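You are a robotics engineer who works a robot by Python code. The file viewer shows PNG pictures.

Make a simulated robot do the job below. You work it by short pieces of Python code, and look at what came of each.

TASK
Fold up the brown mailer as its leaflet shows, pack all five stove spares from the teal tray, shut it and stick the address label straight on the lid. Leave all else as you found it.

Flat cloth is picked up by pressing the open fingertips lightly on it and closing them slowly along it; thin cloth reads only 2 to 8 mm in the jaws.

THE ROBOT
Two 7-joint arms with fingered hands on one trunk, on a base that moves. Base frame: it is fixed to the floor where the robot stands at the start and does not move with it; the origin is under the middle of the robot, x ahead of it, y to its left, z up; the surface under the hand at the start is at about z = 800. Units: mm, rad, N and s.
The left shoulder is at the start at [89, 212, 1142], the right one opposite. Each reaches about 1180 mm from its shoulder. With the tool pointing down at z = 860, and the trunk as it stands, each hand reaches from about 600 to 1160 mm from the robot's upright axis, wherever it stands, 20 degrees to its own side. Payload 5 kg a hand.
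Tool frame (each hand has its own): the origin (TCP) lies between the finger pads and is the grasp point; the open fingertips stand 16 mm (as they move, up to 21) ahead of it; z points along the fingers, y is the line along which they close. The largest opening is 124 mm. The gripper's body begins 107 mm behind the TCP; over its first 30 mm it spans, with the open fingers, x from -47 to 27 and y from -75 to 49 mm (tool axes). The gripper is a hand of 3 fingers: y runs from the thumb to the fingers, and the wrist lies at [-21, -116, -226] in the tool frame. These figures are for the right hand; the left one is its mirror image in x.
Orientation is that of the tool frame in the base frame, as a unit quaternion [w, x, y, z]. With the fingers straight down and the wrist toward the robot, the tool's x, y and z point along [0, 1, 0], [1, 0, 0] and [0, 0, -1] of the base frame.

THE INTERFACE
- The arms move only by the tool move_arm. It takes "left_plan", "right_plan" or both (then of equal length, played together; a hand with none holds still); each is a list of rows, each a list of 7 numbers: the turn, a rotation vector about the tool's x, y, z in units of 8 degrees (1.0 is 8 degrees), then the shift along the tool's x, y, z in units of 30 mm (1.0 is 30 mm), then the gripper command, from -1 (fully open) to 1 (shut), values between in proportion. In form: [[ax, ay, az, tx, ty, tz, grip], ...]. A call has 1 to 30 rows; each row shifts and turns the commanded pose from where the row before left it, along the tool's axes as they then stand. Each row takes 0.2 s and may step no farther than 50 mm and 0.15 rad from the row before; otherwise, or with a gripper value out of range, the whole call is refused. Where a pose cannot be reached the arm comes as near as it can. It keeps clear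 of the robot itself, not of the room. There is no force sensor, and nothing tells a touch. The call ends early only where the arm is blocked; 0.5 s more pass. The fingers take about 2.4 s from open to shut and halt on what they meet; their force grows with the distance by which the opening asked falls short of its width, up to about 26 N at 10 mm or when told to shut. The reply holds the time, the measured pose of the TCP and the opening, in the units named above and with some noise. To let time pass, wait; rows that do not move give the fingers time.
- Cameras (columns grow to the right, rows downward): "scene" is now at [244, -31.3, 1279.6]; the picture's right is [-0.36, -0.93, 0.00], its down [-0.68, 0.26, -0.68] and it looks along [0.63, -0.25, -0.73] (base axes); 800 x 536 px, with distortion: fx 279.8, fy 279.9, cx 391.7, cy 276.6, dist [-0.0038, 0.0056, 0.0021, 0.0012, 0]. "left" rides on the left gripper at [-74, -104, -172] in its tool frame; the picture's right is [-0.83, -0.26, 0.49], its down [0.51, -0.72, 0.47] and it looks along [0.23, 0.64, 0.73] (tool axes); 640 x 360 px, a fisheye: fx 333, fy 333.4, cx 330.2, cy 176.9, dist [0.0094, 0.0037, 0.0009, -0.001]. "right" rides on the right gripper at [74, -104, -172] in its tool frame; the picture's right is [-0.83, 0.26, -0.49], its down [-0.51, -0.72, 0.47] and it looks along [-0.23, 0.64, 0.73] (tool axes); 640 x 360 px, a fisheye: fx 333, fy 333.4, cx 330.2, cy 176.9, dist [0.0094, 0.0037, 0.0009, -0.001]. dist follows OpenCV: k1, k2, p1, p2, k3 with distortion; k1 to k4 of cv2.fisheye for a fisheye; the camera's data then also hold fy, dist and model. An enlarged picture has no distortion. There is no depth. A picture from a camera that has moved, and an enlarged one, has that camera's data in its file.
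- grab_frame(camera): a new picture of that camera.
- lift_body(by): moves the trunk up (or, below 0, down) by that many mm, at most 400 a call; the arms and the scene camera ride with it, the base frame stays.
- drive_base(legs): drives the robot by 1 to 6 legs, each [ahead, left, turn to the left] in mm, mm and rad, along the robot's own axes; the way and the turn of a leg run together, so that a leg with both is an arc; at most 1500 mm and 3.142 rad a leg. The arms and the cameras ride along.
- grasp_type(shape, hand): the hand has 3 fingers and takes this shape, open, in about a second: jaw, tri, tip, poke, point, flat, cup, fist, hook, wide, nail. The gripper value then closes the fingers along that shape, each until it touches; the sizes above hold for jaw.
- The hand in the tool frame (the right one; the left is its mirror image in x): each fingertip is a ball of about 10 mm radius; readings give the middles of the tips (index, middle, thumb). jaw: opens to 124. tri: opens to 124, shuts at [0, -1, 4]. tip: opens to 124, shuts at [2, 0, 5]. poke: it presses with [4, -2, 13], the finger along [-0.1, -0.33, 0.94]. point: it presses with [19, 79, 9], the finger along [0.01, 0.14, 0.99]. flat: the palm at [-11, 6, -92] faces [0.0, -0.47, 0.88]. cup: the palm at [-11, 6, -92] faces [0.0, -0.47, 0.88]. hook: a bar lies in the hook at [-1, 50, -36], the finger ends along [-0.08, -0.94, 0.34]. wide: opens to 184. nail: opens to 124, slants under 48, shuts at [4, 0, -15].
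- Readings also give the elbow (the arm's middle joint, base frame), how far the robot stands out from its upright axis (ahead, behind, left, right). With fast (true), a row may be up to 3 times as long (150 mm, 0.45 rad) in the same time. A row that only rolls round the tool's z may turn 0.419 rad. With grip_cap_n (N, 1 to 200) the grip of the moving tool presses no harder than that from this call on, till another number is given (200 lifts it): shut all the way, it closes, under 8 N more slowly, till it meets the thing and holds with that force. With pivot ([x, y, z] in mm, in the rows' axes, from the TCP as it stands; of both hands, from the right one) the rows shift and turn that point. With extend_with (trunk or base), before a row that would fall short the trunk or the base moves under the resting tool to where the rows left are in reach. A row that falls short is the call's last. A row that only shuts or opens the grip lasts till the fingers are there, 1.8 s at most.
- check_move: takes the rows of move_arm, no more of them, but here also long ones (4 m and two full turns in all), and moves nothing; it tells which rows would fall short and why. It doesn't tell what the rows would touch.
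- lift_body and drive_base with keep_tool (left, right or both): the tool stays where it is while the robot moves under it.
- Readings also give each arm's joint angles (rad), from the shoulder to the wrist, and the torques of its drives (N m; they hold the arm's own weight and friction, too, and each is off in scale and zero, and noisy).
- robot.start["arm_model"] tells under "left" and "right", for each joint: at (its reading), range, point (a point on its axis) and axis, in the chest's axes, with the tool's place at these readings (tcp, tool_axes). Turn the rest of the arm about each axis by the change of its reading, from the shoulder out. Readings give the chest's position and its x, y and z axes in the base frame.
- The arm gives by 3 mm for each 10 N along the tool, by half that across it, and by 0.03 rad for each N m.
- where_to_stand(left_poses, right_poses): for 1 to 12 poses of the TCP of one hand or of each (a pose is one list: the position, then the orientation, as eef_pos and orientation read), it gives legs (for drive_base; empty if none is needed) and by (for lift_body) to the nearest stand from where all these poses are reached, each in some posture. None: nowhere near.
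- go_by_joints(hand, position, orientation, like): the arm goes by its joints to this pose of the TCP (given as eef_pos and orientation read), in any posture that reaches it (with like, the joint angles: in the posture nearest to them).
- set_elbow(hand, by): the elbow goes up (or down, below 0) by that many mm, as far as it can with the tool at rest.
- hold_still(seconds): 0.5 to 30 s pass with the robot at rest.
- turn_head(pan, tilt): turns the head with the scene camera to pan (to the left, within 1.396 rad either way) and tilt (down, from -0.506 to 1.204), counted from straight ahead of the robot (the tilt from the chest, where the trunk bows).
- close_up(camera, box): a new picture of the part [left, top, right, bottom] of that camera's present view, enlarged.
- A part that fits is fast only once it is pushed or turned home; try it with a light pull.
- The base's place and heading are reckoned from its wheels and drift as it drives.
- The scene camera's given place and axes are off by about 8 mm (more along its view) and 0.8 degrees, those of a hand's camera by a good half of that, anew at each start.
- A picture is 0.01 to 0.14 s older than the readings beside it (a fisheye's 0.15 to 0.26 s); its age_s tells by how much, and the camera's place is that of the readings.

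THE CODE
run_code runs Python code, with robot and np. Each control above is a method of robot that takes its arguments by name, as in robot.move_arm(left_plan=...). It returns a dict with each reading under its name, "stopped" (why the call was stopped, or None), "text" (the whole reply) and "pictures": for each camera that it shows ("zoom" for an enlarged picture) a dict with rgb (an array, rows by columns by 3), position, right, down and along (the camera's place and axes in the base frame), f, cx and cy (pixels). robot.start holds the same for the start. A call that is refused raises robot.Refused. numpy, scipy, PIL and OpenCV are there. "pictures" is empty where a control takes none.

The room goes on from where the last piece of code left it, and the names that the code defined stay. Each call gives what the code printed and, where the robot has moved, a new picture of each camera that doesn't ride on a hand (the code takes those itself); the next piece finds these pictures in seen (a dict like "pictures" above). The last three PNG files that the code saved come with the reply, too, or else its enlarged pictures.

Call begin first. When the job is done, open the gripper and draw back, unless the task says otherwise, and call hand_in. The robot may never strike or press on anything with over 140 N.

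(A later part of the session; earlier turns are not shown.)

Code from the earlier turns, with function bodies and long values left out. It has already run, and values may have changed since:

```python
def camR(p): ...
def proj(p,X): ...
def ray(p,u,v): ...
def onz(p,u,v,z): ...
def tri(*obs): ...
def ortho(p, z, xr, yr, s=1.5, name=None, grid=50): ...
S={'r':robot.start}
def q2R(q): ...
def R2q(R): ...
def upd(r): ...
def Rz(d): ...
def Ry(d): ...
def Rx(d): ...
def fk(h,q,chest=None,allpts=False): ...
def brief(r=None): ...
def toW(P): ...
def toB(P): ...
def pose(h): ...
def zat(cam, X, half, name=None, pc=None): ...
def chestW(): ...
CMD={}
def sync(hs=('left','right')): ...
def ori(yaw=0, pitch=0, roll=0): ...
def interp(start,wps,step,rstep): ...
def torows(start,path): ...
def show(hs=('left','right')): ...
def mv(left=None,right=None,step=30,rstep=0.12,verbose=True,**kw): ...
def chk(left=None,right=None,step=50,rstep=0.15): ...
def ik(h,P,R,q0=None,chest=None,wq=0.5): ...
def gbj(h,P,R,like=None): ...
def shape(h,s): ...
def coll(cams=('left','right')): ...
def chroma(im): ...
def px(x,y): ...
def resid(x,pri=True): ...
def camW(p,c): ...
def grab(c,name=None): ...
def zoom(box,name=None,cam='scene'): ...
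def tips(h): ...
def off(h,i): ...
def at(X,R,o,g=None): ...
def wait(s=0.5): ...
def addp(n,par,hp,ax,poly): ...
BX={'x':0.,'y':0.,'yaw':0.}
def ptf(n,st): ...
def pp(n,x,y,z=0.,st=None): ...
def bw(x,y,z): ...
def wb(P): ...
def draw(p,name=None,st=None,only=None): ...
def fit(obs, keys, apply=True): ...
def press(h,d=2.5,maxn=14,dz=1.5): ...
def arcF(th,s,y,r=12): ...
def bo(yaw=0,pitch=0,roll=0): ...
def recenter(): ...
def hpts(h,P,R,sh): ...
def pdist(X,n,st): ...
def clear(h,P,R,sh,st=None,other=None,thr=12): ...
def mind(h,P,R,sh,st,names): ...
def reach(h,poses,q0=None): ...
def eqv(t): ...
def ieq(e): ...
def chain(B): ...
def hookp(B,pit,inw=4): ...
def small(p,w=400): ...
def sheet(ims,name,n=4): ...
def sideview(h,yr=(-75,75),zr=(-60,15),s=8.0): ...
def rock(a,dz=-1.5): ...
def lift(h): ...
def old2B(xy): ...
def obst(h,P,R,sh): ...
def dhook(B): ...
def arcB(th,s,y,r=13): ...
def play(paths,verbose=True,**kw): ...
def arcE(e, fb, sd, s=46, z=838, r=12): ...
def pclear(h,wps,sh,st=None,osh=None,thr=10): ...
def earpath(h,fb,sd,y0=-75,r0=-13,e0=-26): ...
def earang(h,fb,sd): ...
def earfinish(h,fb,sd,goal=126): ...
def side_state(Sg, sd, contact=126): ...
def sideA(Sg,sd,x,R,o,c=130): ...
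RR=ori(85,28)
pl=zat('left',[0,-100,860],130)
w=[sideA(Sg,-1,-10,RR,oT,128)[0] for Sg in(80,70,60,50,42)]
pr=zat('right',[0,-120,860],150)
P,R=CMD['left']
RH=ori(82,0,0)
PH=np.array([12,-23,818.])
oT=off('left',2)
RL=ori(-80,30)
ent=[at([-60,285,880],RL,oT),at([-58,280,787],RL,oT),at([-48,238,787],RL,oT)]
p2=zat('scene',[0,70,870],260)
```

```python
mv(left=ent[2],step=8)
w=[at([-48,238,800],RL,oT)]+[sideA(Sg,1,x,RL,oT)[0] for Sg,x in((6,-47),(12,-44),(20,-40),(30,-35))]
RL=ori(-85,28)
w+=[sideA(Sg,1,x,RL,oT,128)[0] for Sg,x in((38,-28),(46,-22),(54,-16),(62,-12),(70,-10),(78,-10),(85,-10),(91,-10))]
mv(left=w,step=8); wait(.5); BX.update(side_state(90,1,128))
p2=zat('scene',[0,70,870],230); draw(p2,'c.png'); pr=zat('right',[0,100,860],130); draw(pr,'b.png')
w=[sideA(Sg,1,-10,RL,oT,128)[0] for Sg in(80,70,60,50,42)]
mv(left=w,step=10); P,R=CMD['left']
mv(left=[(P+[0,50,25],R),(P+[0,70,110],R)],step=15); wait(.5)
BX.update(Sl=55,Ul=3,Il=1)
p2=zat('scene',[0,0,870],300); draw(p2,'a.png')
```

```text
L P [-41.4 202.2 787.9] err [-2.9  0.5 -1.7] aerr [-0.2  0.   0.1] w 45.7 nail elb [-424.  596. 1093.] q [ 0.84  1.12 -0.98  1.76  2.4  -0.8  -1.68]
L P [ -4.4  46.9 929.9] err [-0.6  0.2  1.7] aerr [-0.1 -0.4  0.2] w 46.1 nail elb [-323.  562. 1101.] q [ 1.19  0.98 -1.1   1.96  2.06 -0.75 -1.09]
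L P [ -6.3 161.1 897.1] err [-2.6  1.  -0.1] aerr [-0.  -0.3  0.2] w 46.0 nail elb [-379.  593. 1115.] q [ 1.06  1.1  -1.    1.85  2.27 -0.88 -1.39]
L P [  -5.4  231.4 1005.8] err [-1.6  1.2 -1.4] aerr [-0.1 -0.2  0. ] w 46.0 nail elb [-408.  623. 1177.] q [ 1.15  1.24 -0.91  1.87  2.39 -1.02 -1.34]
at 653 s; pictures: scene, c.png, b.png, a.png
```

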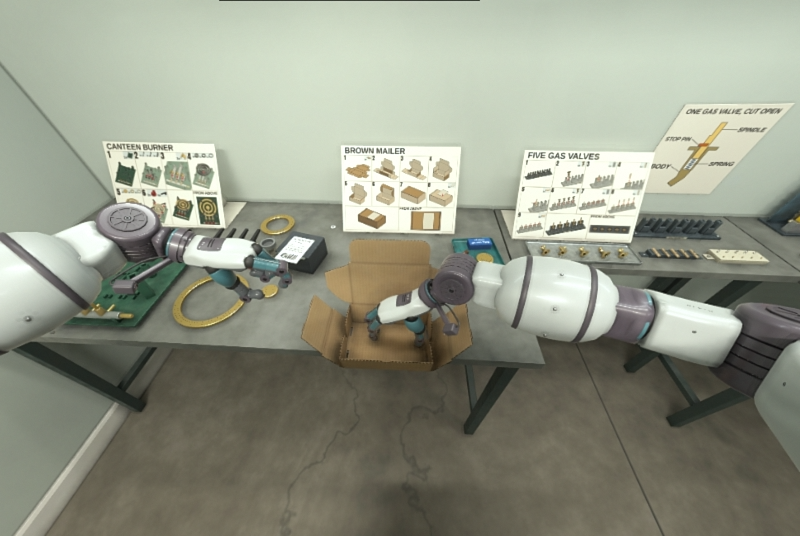

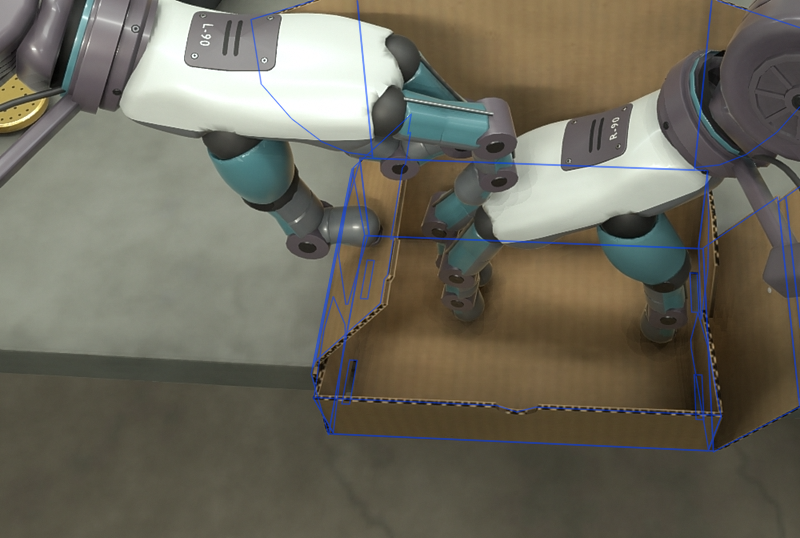

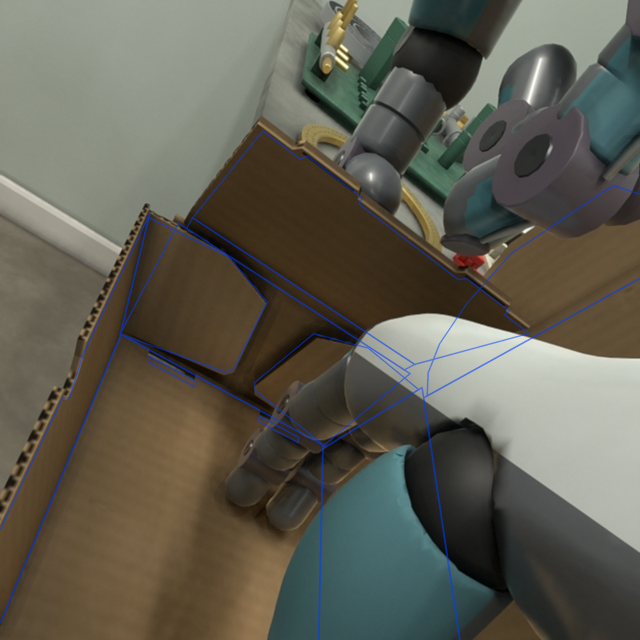

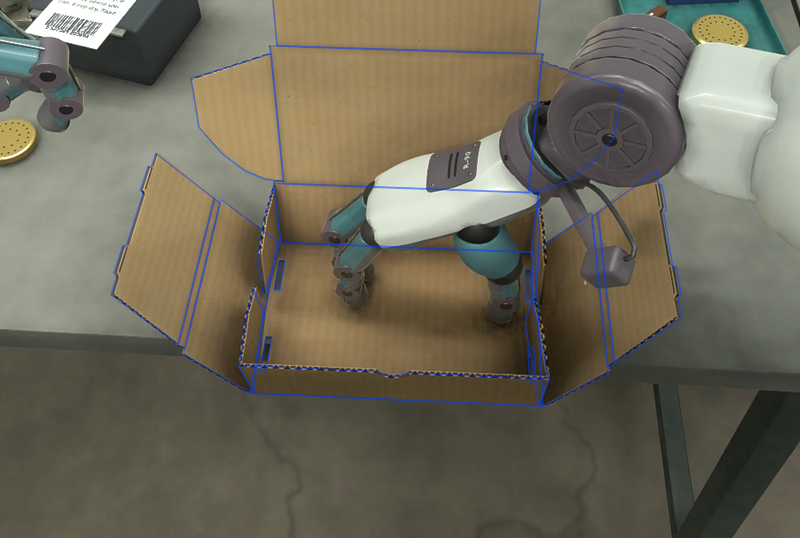

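```python
def rollpose(sd,F,T,x=-3):
    d=np.array([T[0]-F[0],F[1]-T[1]]); dist=np.hypot(*d); pit=np.degrees(np.arctan2(d[1],d[0]))
    g=float(np.clip(1-(dist-20)/62,-1,1)); R=ori(-90*sd+BX['yaw'],pit)
    M=bw(x,sd*(F[0]+T[0])/2,802+(F[1]+T[1])/2)
    return at(M,R,[0,0,4],g)
def rollF(Sg,phi,d=50):
    U=(phi-Sg)/2; r=np.radians
    H=np.array([108.5+69*np.cos(r(Sg))+7*np.cos(r(Sg+U)),69*np.sin(r(Sg))+7*np.sin(r(Sg+U))])
    return H+d*np.array([np.cos(r(phi)),np.sin(r(phi))])+12*np.array([np.sin(r(phi)),-np.cos(r(phi))]),U
def rollplan(sd):
    n='l' if sd>0 else 'r'; out=[]
    for Sg,phi,d,T in((47,50,54,None),(58,70,54,None),(68,92,54,None),(78,110,52,None),(88,126,52,None),(90,150,50,(126,42)),(90,165,50,(120.5,42)),(90,180,50,(120,42)),(90,200,50,(120,42)),(90,220,50,(120,40)),(90,240,46,(120,38)),(90,255,44,(120,35)),(90,270,42,(120,32))):
        F,U=rollF(Sg,phi,d)
        if T is None: T=F+90*np.array([np.cos(np.radians(50)),-np.sin(np.radians(50))])
        out.append((phi,rollpose(sd,F,T),{'S'+n:max(Sg,55),'U'+n:U,'I'+n:U}))
    return out
RH=ori(82,0,0); PH=np.array([12,-44,818.])
print(clear('right',PH,RH,0.4,thr=10))
PL=rollplan(1)
for phi,a,st in PL: print(phi,a[0].round(),round(a[2],2),clear('left',a[0],a[1],a[2],dict(BX,**st),(PH,RH,0.4),thr=5))
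reach('left',[PL[i][1] for i in(0,4,7,12)],S['r']['left_joint angles'])
```

```text
base/i2:0 base/m2:1 base/t2:2 table/i2:3 eBr/t1:7 eFr/t1:9 eBr/t0:10
50 [ -3. 236. 859.] -0.13 table/t2:13 other:m0/m2:178
70 [ -3. 210. 882.] -0.13 Il/i2:3 Il/m2:3 table/t2:35 other:m0/m2:156
92 [ -3. 178. 895.] -0.13 Il/i2:2 Il/m2:2 table/t2:49 other:m0/m2:127
110 [ -3. 148. 898.] -0.13 Il/i2:1 Il/m2:1 table/t2:51 other:m0/m2:98
126 [ -3. 120. 895.] -0.13 Il/i2:1 Il/m2:1 table/t2:49 other:m0/m2:71
150 [ -3. 100. 881.] -0.13 Il/i2:0 Il/m2:0 table/t2:35 other:m0/m2:50
165 [ -3.  92. 875.] -0.03 Il/i2:-1 Il/m2:-1 Sl/t2:1 table/t2:35 other:m0/m2:40
180 [ -3.  89. 869.] 0.04 Il/i2:-1 Il/m2:-1 Sl/t2:0 eFl/t2:5 other:m0/m2:34 table/t2:35
200 [ -3.  87. 860.] 0.15 Il/m2:-2 Il/i2:-1 Sl/t2:-1 eFl/t2:4 other:m0/m1:29 table/t2:35
220 [ -3.  89. 850.] 0.28 Il/i2:-2 Il/m2:-2 Sl/t2:-1 eFl/t2:4 other:m0/m0:20 table/t2:33
240 [ -3.  94. 843.] 0.49 Il/m2:-3 Il/i2:-2 Sl/t2:-2 eFl/t2:3 Sl/t1:4 other:m0/m0:18 table/i2:28
255 [ -3.  99. 839.] 0.65 Il/m2:-4 Il/i2:-3 Sl/t2:-2 Sl/t1:3 eFl/t2:3 Il/i1:4 Ul/t1:4 eBl/t2:5 other:m0/m0:20 table/i2:22
270 [ -3. 104. 835.] 0.82 Il/m2:-4 Il/i2:-3 Sl/t2:-2 eFl/i2:2 eFl/t2:2 Il/i1:3 Sl/m2:3 Sl/t1:3 eBl/m2:3 Sl/i2:4 eBl/t2:4 Ul/t1:5 table/i2:18 other:m0/m0:24
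[ -3. 236. 859.] e 0.0 [ 0.86  0.99 -0.82  1.47  2.67 -1.3  -1.85] elb [-395.  565. 1054.] wr [ 18. 483. 916.]
[ -3. 120. 895.] e 0.0 [ 0.89  0.93 -0.85  1.67  2.59 -1.07 -1.72] elb [-377.  548. 1037.] wr [ 18. 367. 951.]
[ -3.  89. 869.] e 0.0 [ 1.05  0.95 -1.02  1.78  2.28 -0.91 -1.46] elb [-345.  553. 1066.] wr [ 18. 310. 994.]
[ -3. 104. 835.] e 0.0 [ 1.3   0.84 -1.22  1.92  1.42 -1.18 -0.68] elb [-266.  521. 1094.] wr [  18.  182. 1077.]
at 653 s; pictures: none, as the robot has not moved
```

```python
P,R=CMD['right']
mv(right=(P+[0,0,14],R)); mv(right=(None,None,0.4)); mv(right=(PH+[0,0,6],RH),step=8); press('right',4.5)
shape('left','jaw'); wait(.5); mv(left=(None,None,PL[0][1][2])); print(S['r']['left_fingertips'])
a=PL[0][1]
ent=[(a[0]+[0,40,110],a[1]),(a[0]+[0,25,10],a[1]),a]; pclear('left',ent,a[2],osh=0.4)
mv(left=ent,step=20)
def rollto(h,PL,i0,i1):
    for phi,a,st in PL[i0:i1+1]:
        mv(**{h:a},step=7,rstep=0.06,verbose=False); BX.update(st)
        t=tips(h); print(phi,'F',((t[0]+t[1])/2-[0,0,802]).round(1),'T',(t[2]-[0,0,802]).round(1),'err',(pose(h)[0]-CMD[h][0]).round(1),'w',S['r'][h+'_gripper_width'])
rollto('left',PL,1,6)
p2=zat('scene',[0,70,860],200); draw(p2,'c.png'); pr=zat('right',[0,90,850],120); draw(pr,'b.png'); pl=zat('left',[0,90,850],120); draw(pl,'a.png')
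```

```text
R P [ 12.2 -22.7 828.1] err [0.2 0.3 0.6] aerr [ 0.   0.  -0.2] w 89.6 jaw elb [-165. -541. 1110.] q [ 1.42  0.77 -1.44  1.94  1.29 -0.85 -0.28]
R P [ 12.3 -22.7 827.8] err [0.3 0.3 0.3] aerr [-0.1  0.  -0.2] w 38.6 jaw elb [-165. -541. 1110.] q [ 1.42  0.77 -1.44  1.94  1.3  -0.85 -0.28]
R P [ 12.3 -43.5 824. ] err [ 0.3  0.5 -0. ] aerr [ 0.   0.  -0.2] w 39.1 jaw elb [-176. -554. 1114.] q [ 1.41  0.81 -1.44  1.94  1.32 -0.84 -0.32]
press right cmd [ 12.  -44.  813.5] e 5.8 tips [[7.1, -13.9, 814.3], [30.9, -16.7, 814.5], [7.6, -71.6, 815.1]]
left jaw [[-8.3, 69.5, 4.6], [15.3, 62.5, 4.4], [-1.0, -69.7, 2.9]] 111.7 None
L P [  -6.   230.  1006.7] err [-2.2 -0.1 -0.5] aerr [-0.  -0.2  0. ] w 69.2 jaw elb [-407.  623. 1176.] q [ 1.15  1.24 -0.91  1.87  2.39 -1.02 -1.34]
[[-9.1, 44.5, 4.5], [15.3, 44.6, 4.9], [-0.2, -44.8, 3.0]]
table/t2:13@[ -3. 236. 859.] | other:m0/m2:179@[ -3. 236. 859.]
L P [ -5.6 237.4 858.5] err [-2.6  1.3 -1. ] aerr [ 0.   0.  -0.1] w 69.2 jaw elb [-417.  539. 1006.] q [ 0.71  0.89 -0.54  1.47  2.48 -1.38 -1.72]
70 F [ -1.4 179.4 111.1] T [ -4.4 239.7  42.5] err [-1.4  2.4  0.4] w 69.2
92 F [ -1.4 148.5 124. ] T [ -4.3 208.7  55.4] err [-1.4  3.7 -0.6] w 69.2
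110 F [ -2.5 117.1 125.6] T [ -5.4 177.3  57.6] err [-2.4  2.  -0.5] w 69.7
126 F [ -1.7  89.  123.7] T [ -4.7 148.6  55.3] err [-1.8  1.3 -0.1] w 69.0
150 F [ -1.   69.8 111.2] T [ -4.  129.   42.3] err [-0.9  1.6  0.9] w 69.0
165 F [ 0.2 60.5 98.7] T [ -3.  122.   43.9] err [-0.8  1.3  1.1] w 62.4
at 676 s; pictures: scene, c.png, b.png, a.png
```

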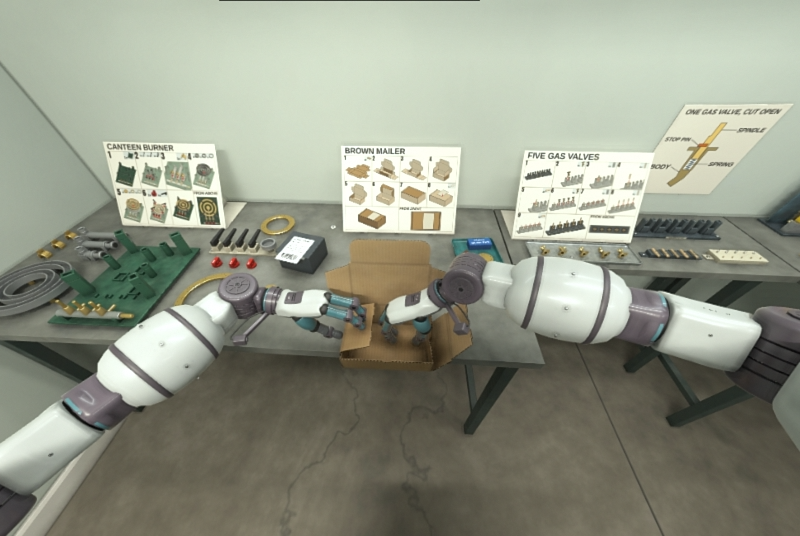

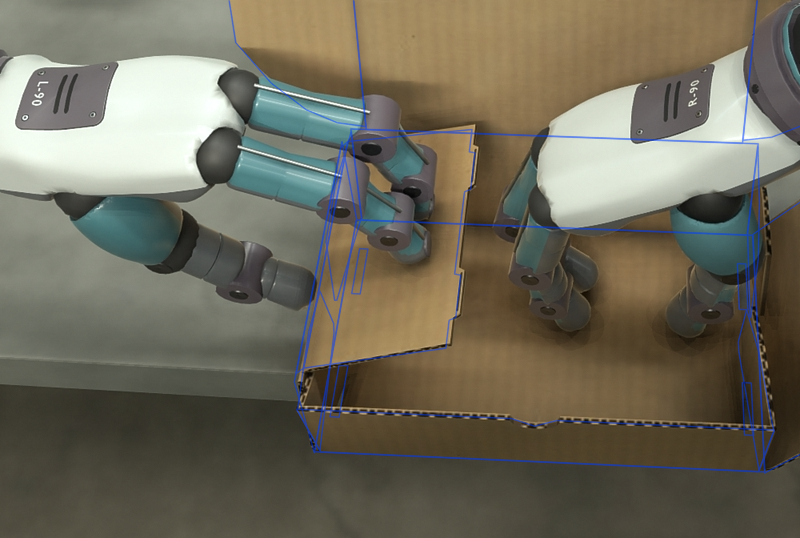

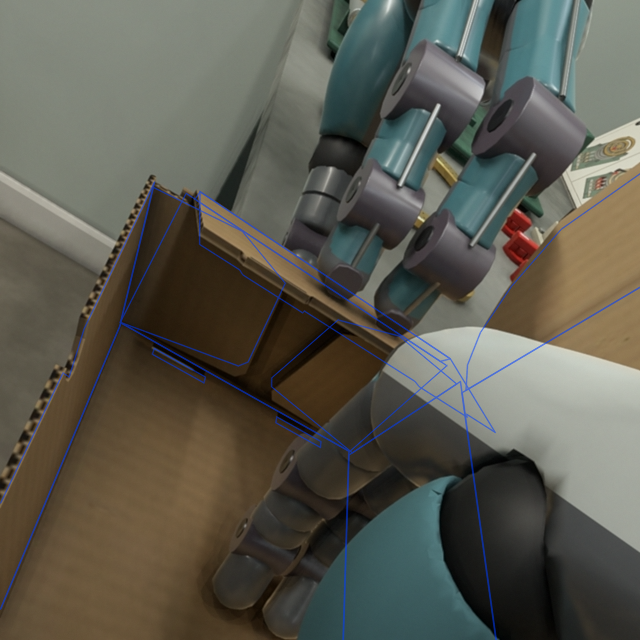

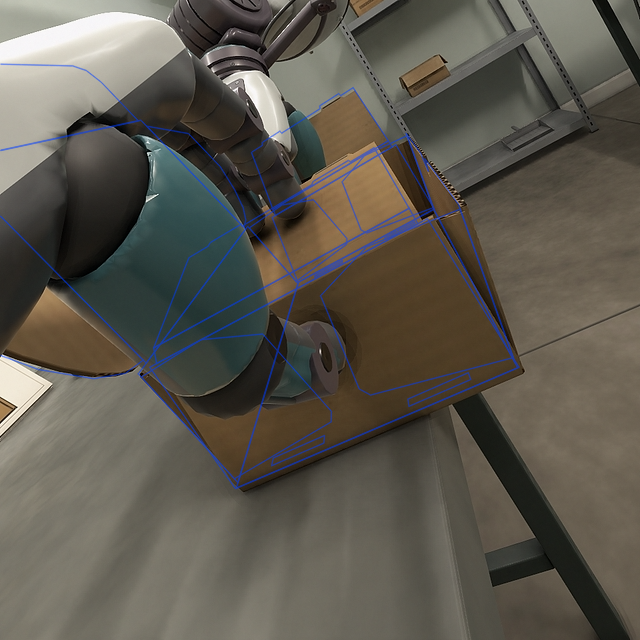

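```python
rollto('left',PL,7,10)
p2=zat('scene',[0,70,860],200); draw(p2,'c.png'); pr=zat('right',[0,90,840],110); draw(pr,'b.png')
```

```text
180 F [-0.1 55.6 85.5] T [ -5.1 122.9  43.7] err [-1.4  2.   1.3] w 58.7
200 F [-0.4 53.4 67.4] T [ -5.5 121.7  44.6] err [-1.6  1.5  1.4] w 52.5
220 F [-1.3 56.5 49.2] T [ -5.2 121.6  42.1] err [-2.1  0.   1.4] w 45.3
240 F [-0.3 61.3 38.6] T [ -4.8 118.5  41.4] err [-1.3 -1.8  2.2] w 41.7
at 681 s; pictures: scene, c.png, b.png
```

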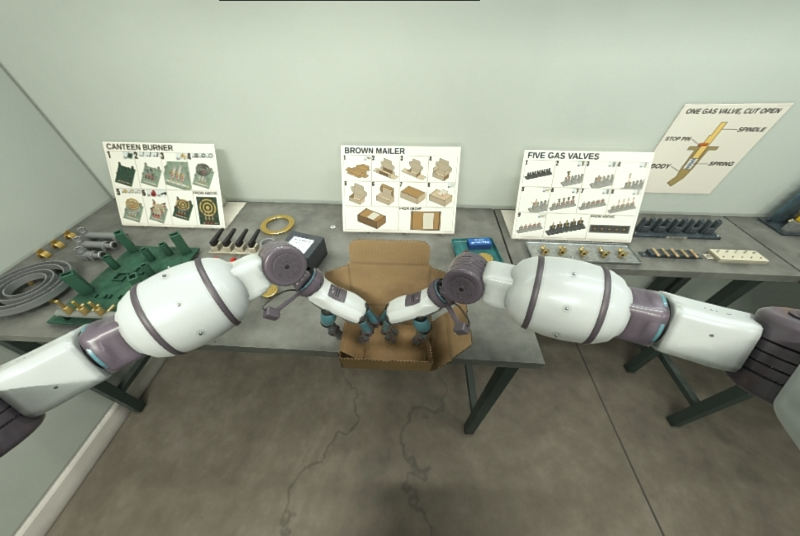

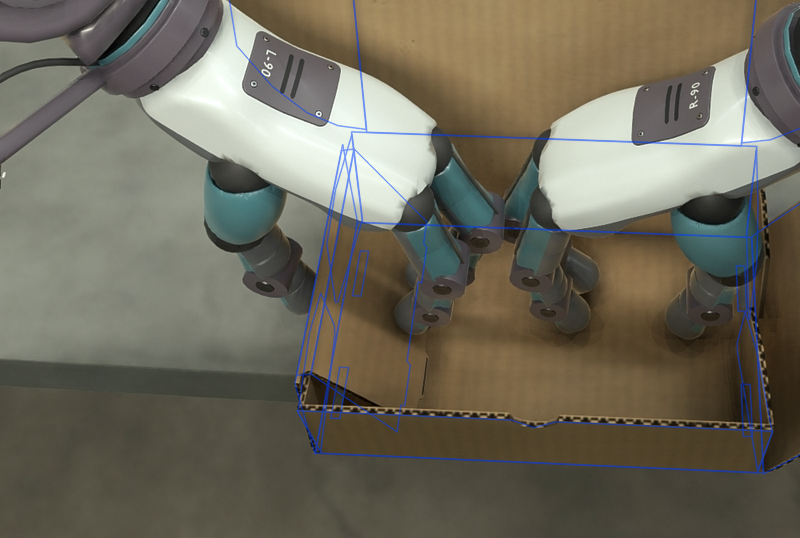

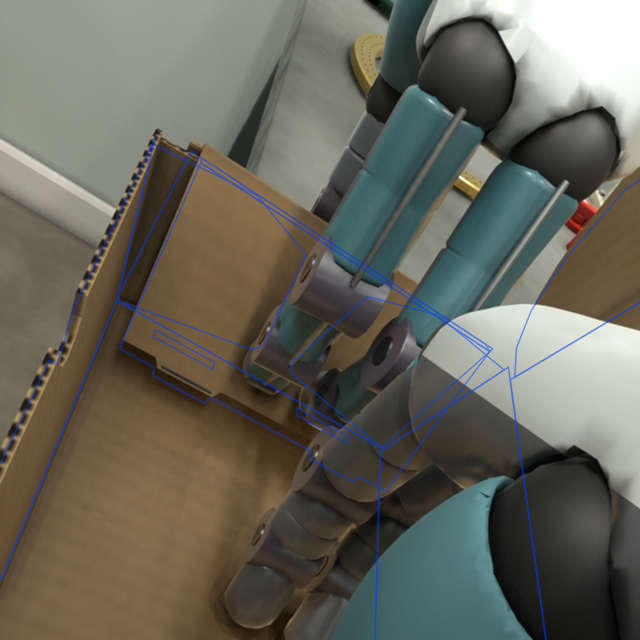

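```python
wait(1); print(tips('left')-[0,0,802],S['r']['left_gripper_width'],S['r']['left_fingertips']); show()
zat('scene',[-60,95,855],55,'a.png'); zat('right',[-55,100,865],40,'b.png'); zat('left',[-50,105,860],50,'c.png')
```

```text
[[-12.04  62.56  38.3 ]
 [ 11.67  60.85  37.74]
 [ -4.44 118.84  41.52]] 41.1 [[-7.9, 30.0, 5.0], [15.8, 31.8, 5.6], [-0.1, -26.3, 2.7]]
L P [ -4.3  92.5 845.8] err [-1.3 -1.6  2.3] aerr [-0.2 -0.2  0.2] w 41.1 jaw elb [-289.  526. 1067.] q [ 1.18  0.85 -1.07  1.92  1.5  -1.14 -0.78]
R P [ 11.4 -42.3 819.2] err [-0.6  1.7  5.7] aerr [ 0.2 -0.1 -0.2] w 36.4 jaw elb [-179. -555. 1109.] q [ 1.4   0.81 -1.44  1.94  1.32 -0.83 -0.33]
at 682 s; pictures: scene, a.png, b.png, c.png
```

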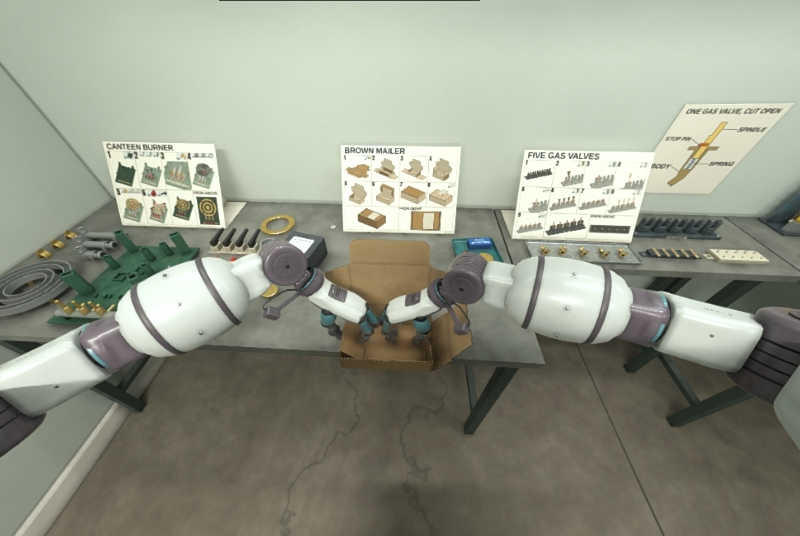

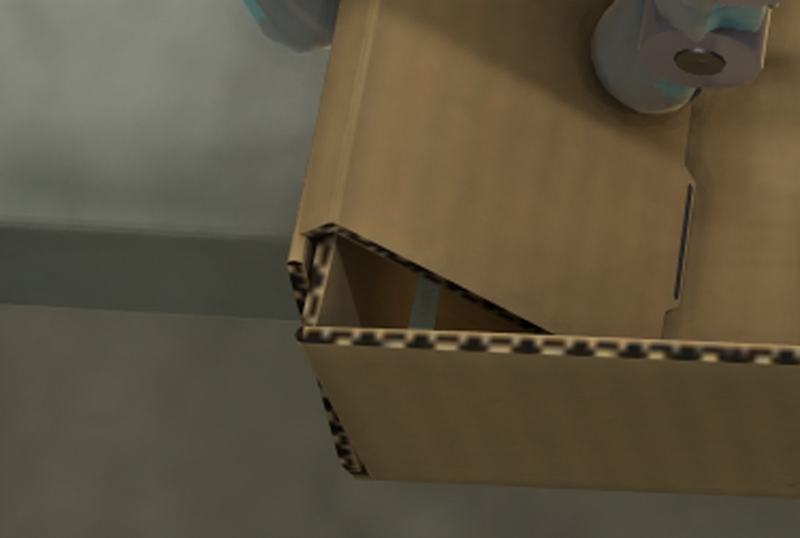

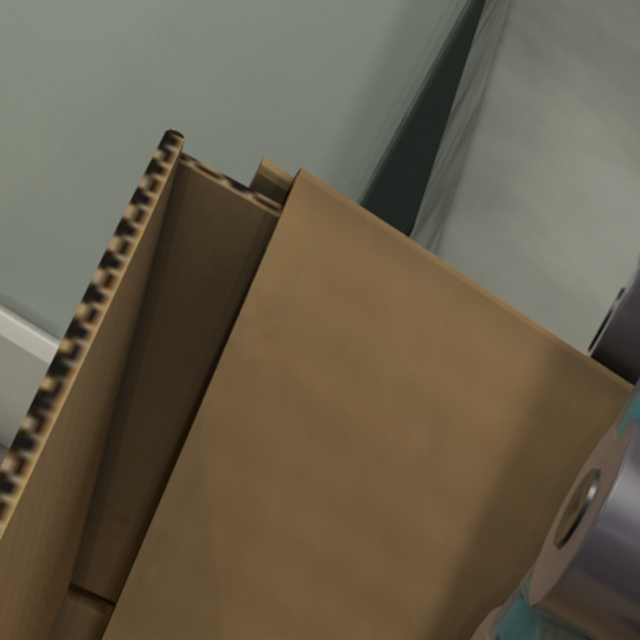

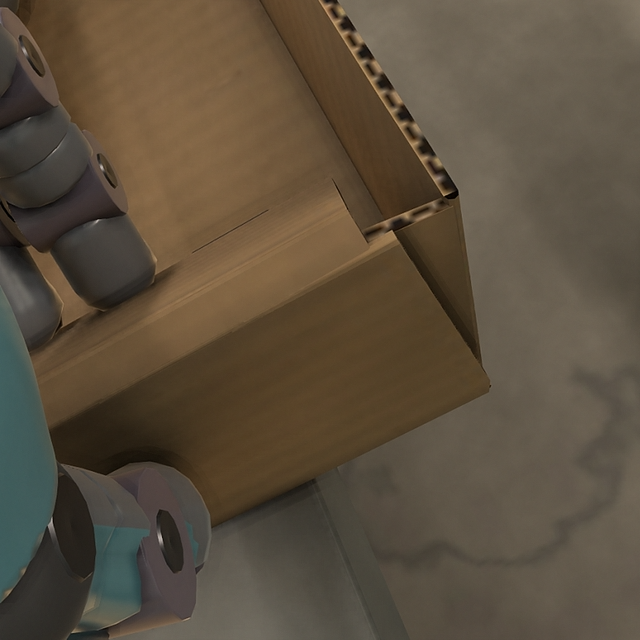

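```python
pa=zat('scene',[-60,95,855],55); pb=zat('right',[-55,100,865],40); pc=zat('left',[-50,105,860],50)
print('F corner',tri((pa,303,331),(pb,176,137),(pc,452,197)))
print('I hinge front',tri((pa,336,228),(pb,300,173)))
print('S top front',tri((pa,293,262),(pb,263,163),(pc,398,235)))
print('S bottom front',tri((pa,352,474),(pc,487,388)))
pd=zat('scene',[60,95,870],55,'a.png'); zat('right',[55,100,870],50,'b.png')
print(S['r']['left_joint torques'])
```

```text
F corner (array([-79.64, 105.62, 871.24]), array([1.6, 0.8, 1.3]))
I hinge front (array([-66.03, 100.63, 878.83]), array([0.3, 0.3]))
S top front (array([-69.69, 108.35, 873.25]), array([1.3, 0.6, 1.2]))
S bottom front (array([-67.62, 108.56, 801.71]), array([0.6, 0.6]))
[37.32, 13.12, 13.02, 4.25, -0.85, -0.1, 0.12]
at 682 s; pictures: a.png, b.png
```

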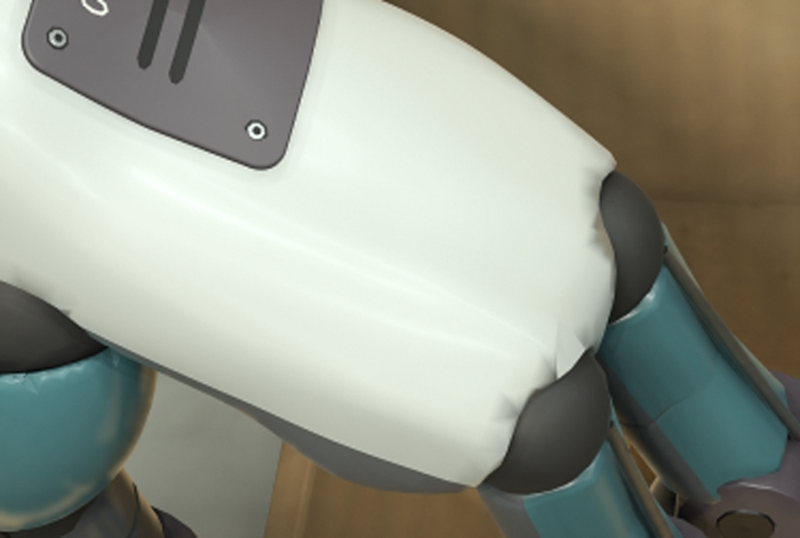

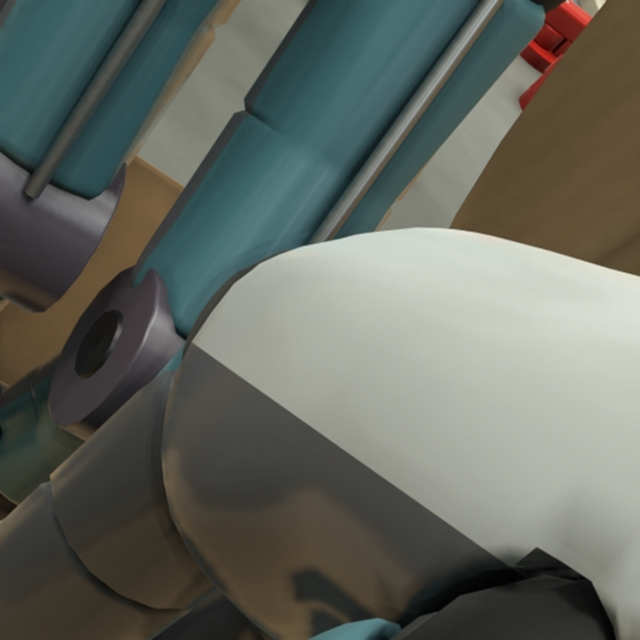

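```python
rollto('left',PL,9,9)
P,R=CMD['right']; RR=ori(70,10,-30); oR=np.array([-14,3,4.])
mv(right=[(P+[0,0,30],R),(P+[-5,-10,120],R)],step=15)
mv(right=(None,None,1.)); print(S['r']['right_fingertips'])
ent=[([-120,-50,950],RR),at([-130,20,900],RR,oR),at(arcF(62,54,35,13),RR,oR)]
pclear('right',ent,'shut',osh=0.28); chk(right=ent)
p2=zat('scene',[0,30,850],220); draw(p2,'c.png')
```

```text
220 F [-1.4 57.2 48.2] T [ -5.5 122.3  39.7] err [-2.6  1.3  0. ] w 44.6
R P [  7.5 -53.1 932.4] err [ 0.5  0.9 -1.1] aerr [ 0.   0.  -0.2] w 34.9 jaw elb [-171. -574. 1164.] q [ 1.53  0.86 -1.38  2.06  1.42 -0.96 -0.25]
R P [  7.8 -52.8 932.5] err [ 0.8  1.2 -1. ] aerr [ 0.   0.1 -0.2] w 0.0 jaw elb [-171. -573. 1163.] q [ 1.53  0.86 -1.38  2.06  1.42 -0.96 -0.25]
[[8.8, 7.0, 5.2], [-16.1, 4.1, 2.2], [-1.4, -3.8, 1.3]]
table/i2:22@[-119.   36.  840.] | other:m0/m0:51@[ -7. -54. 935.]
right hand would fall short: row 1, 2 (row 1: joint 4 at its end (1 is at the shoulder); short by 32.0 mm and 0.14 rad; another posture of the arm reaches the last pose; with extend_with the robot looks for a place from which the rows are in reach)
right fingertips at the last pose, as now bent (base frame): [[374.0, -320.0, 832.0], [392.0, -328.0, 846.0], [378.0, -333.0, 837.0]]
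at 687 s; pictures: scene, c.png
```

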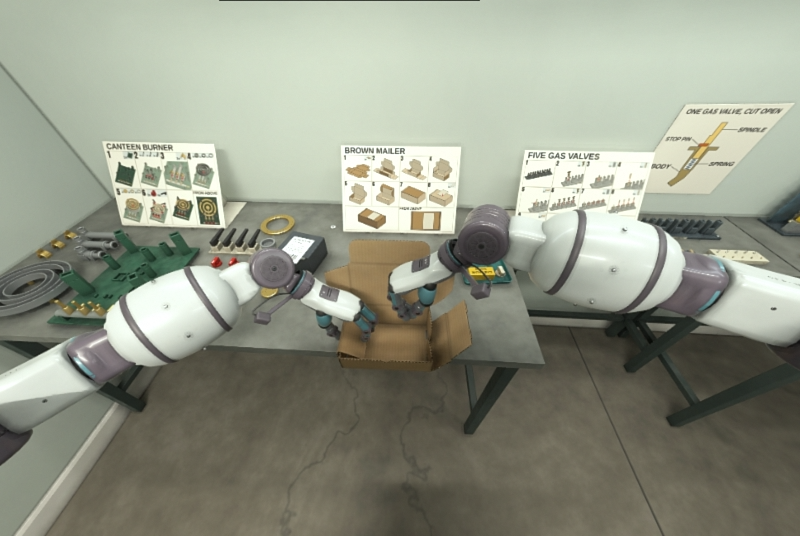

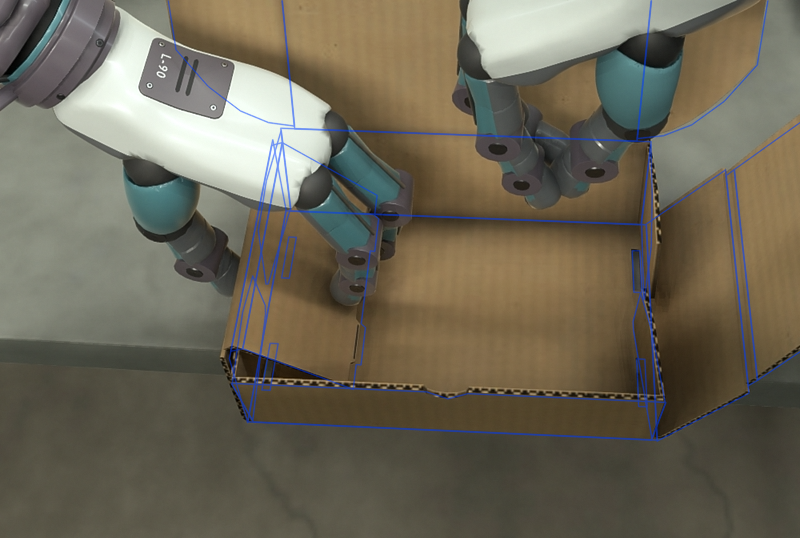

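```python
RR=ori(86,15,-14)
ent=[([-60,-40,930],ori(86,10,0)),at([-108,10,895],RR,oR),at(arcF(64,58,35,13),RR,oR)]
reach('right',ent,S['r']['right_joint angles'])
pclear('right',ent,'shut',osh=0.28); t=chk(right=ent)
for F in(80,90):
    a=at(arcF(F,58,35,13),RR,oR); print(clear('right',a[0],RR,'shut',dict(BX,F=F),(CMD['left'][0],CMD['left'][1],0.28),thr=6))
```

```text
[-60 -40 930] e 0.0 [ 1.43  0.96 -1.36  2.2   1.45 -0.77 -0.34] elb [-213. -606. 1149.] wr [ -49. -194. 1132.]
[-123.    7.  895.] e 0.0 [ 1.18  0.92 -1.32  2.37  0.83 -0.71 -0.12] elb [-247. -595. 1077.] wr [-159. -161. 1082.]
[-119.   32.  848.] e 0.0 [ 1.1   0.84 -1.33  2.29  0.75 -0.69 -0.14] elb [-248. -569. 1039.] wr [-156. -136. 1036.]
table/t2:32@[-119.   32.  848.] | other:m0/m0:48@[ -6. -51. 933.]
every row is in reach
right fingertips at the last pose, as now bent (base frame): [[369.0, -325.0, 843.0], [392.0, -328.0, 850.0], [378.0, -337.0, 845.0]]
F/m2:0 F/m1:4 table/t2:41 other:i0/m1:50
F/m2:1 other:i0/m1:40 table/t2:44
at 687 s; pictures: scene
```

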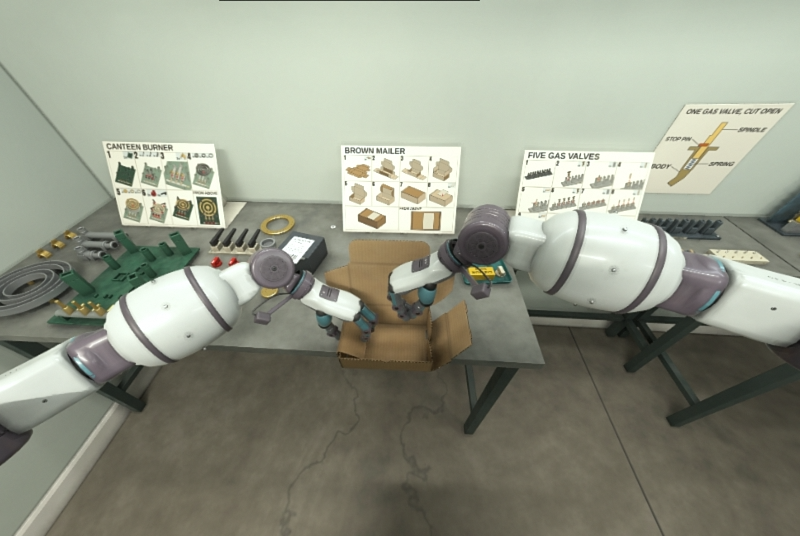

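```python
ent=[([-60,-40,930],ori(86,10,0)),at([-108,30,895],RR,oR),at(arcF(64,58,72,13),RR,oR)]
mv(right=ent,step=15)
mv(right=[at(arcF(F,58,72,13),RR,oR) for F in(76,82,86,91)],step=4); wait(.5); print(tips('right')[1])
BX['F']=90
p2=zat('scene',[0,30,850],220); draw(p2,'c.png'); pc=zat('left',[-40,105,860],70); draw(pc,'b.png')
```

```text
R P [-121.7   68.5  847.5] err [-2.5 -0.6 -0.5] aerr [-0.3  0.2 -0.3] w 0.0 jaw elb [-218. -532. 1031.] q [ 1.16  0.75 -1.39  2.26  0.67 -0.73 -0.03]
R P [-94.6  69.6 860. ] err [-0.5  0.5  0.2] aerr [-0.3  0.3 -0.1] w 0.0 jaw elb [-206. -534. 1044.] q [ 1.21  0.75 -1.39  2.23  0.76 -0.71 -0.06]
[-76.61  75.92 863.14]
at 694 s; pictures: scene, c.png, b.png
```

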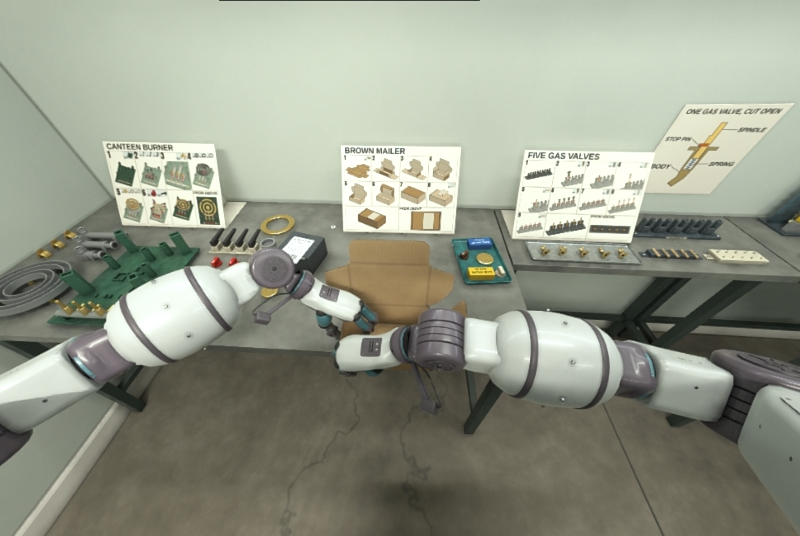

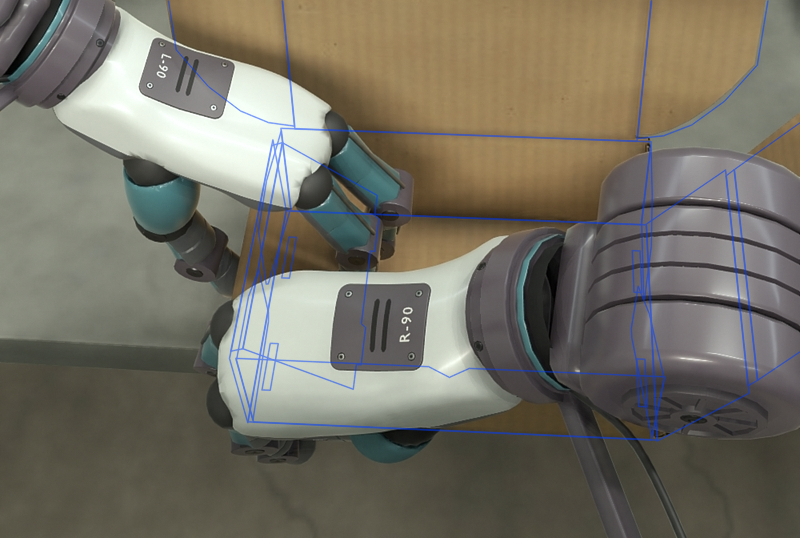

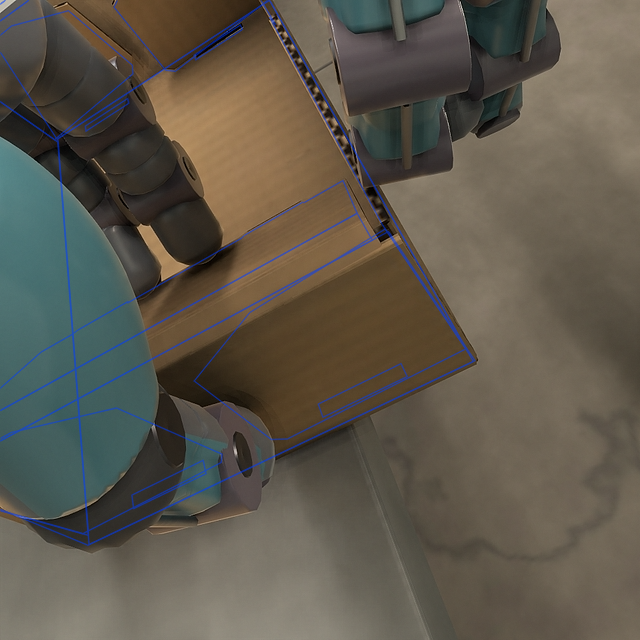

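```python
mv(right=at(arcF(89.5,58,72,13),RR,oR),verbose=False)
rollto('left',PL,10,10); wait(.5); print(S['r']['left_fingertips'],S['r']['left_gripper_width'])
pc=zat('left',[-40,105,860],70,'a.png')
rollto('left',PL,11,11); wait(.5); print(S['r']['left_fingertips'],S['r']['left_gripper_width'])
p2=zat('scene',[0,70,850],150); draw(p2,'c.png'); pc=zat('left',[-40,105,860],70,'b.png')
```

```text
240 F [-2.  71.7 36.9] T [ -5.6 118.8  39.3] err [-2.3  0.4  0.1] w 32.0
[[-8.4, 23.8, 4.8], [14.9, 25.2, 4.2], [0.3, -25.1, 2.8]] 30.5
255 F [-2.3 77.5 32.5] T [ -5.9 118.4  38.9] err [-3.1 -1.   2.4] w 25.9
[[-8.5, 19.4, 5.0], [15.3, 21.4, 5.3], [-0.5, -22.3, 3.2]] 25.9
at 698 s; pictures: scene, a.png, c.png, b.png
```

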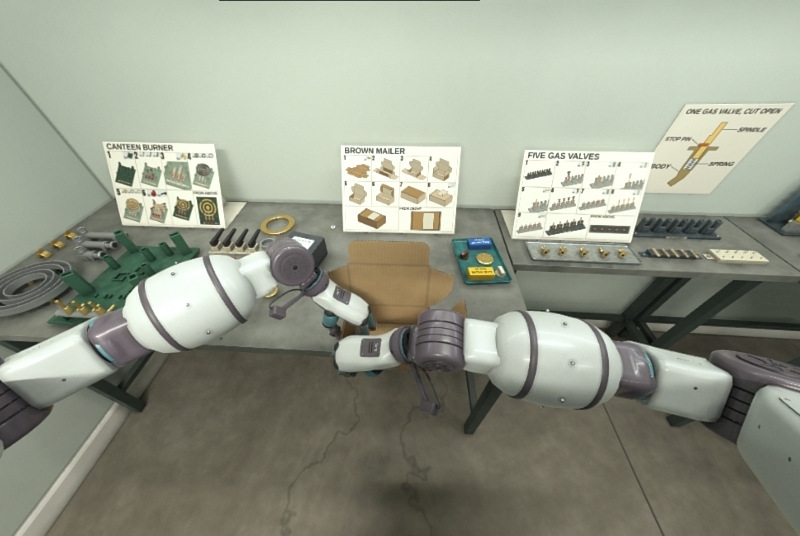

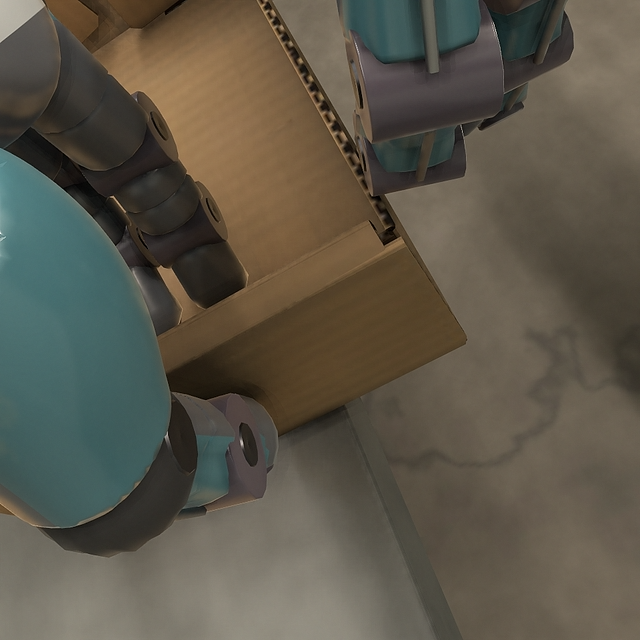

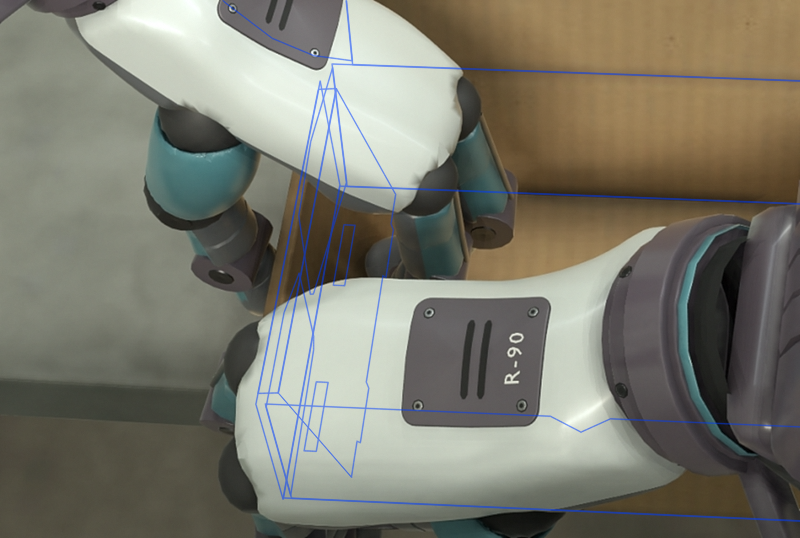

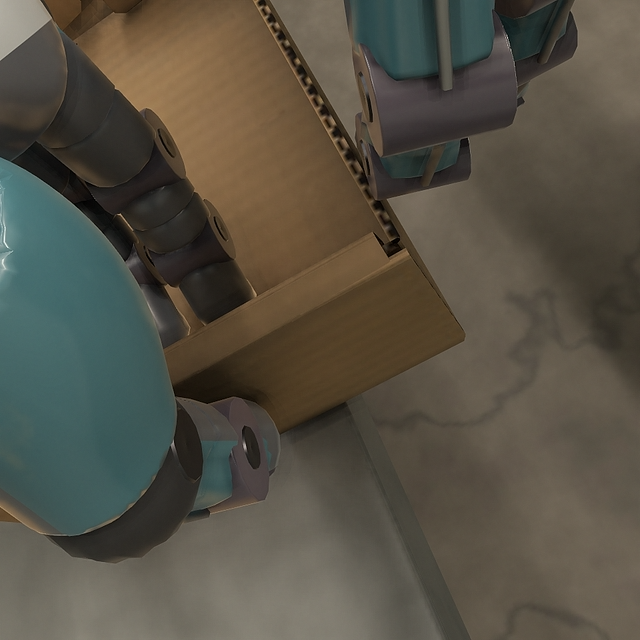

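```python
a=PL[12][1]
mv(left=a,step=4,rstep=0.04,grip_cap_n=15); wait(.5); t=tips('left'); print(t-[0,0,802],S['r']['left_gripper_width'])
pc=zat('left',[-40,105,860],70,'a.png'); p2=zat('scene',[0,70,850],150); draw(p2,'c.png'); pr=zat('right',[0,60,830],130); draw(pr,'b.png')
```

```text
L P [ -4.8 100.1 841.9] err [-1.8 -4.   6.5] aerr [-0.7 -0.4  0.2] w 26.2 jaw elb [-273.  517. 1078.] q [ 1.23  0.83 -1.13  1.94  1.4  -1.22 -0.68]
[[-13.8   80.72  32.59]
 [ 10.    79.43  33.07]
 [ -5.99 121.33  40.51]] 26.2
at 699 s; pictures: scene, a.png, c.png, b.png
```

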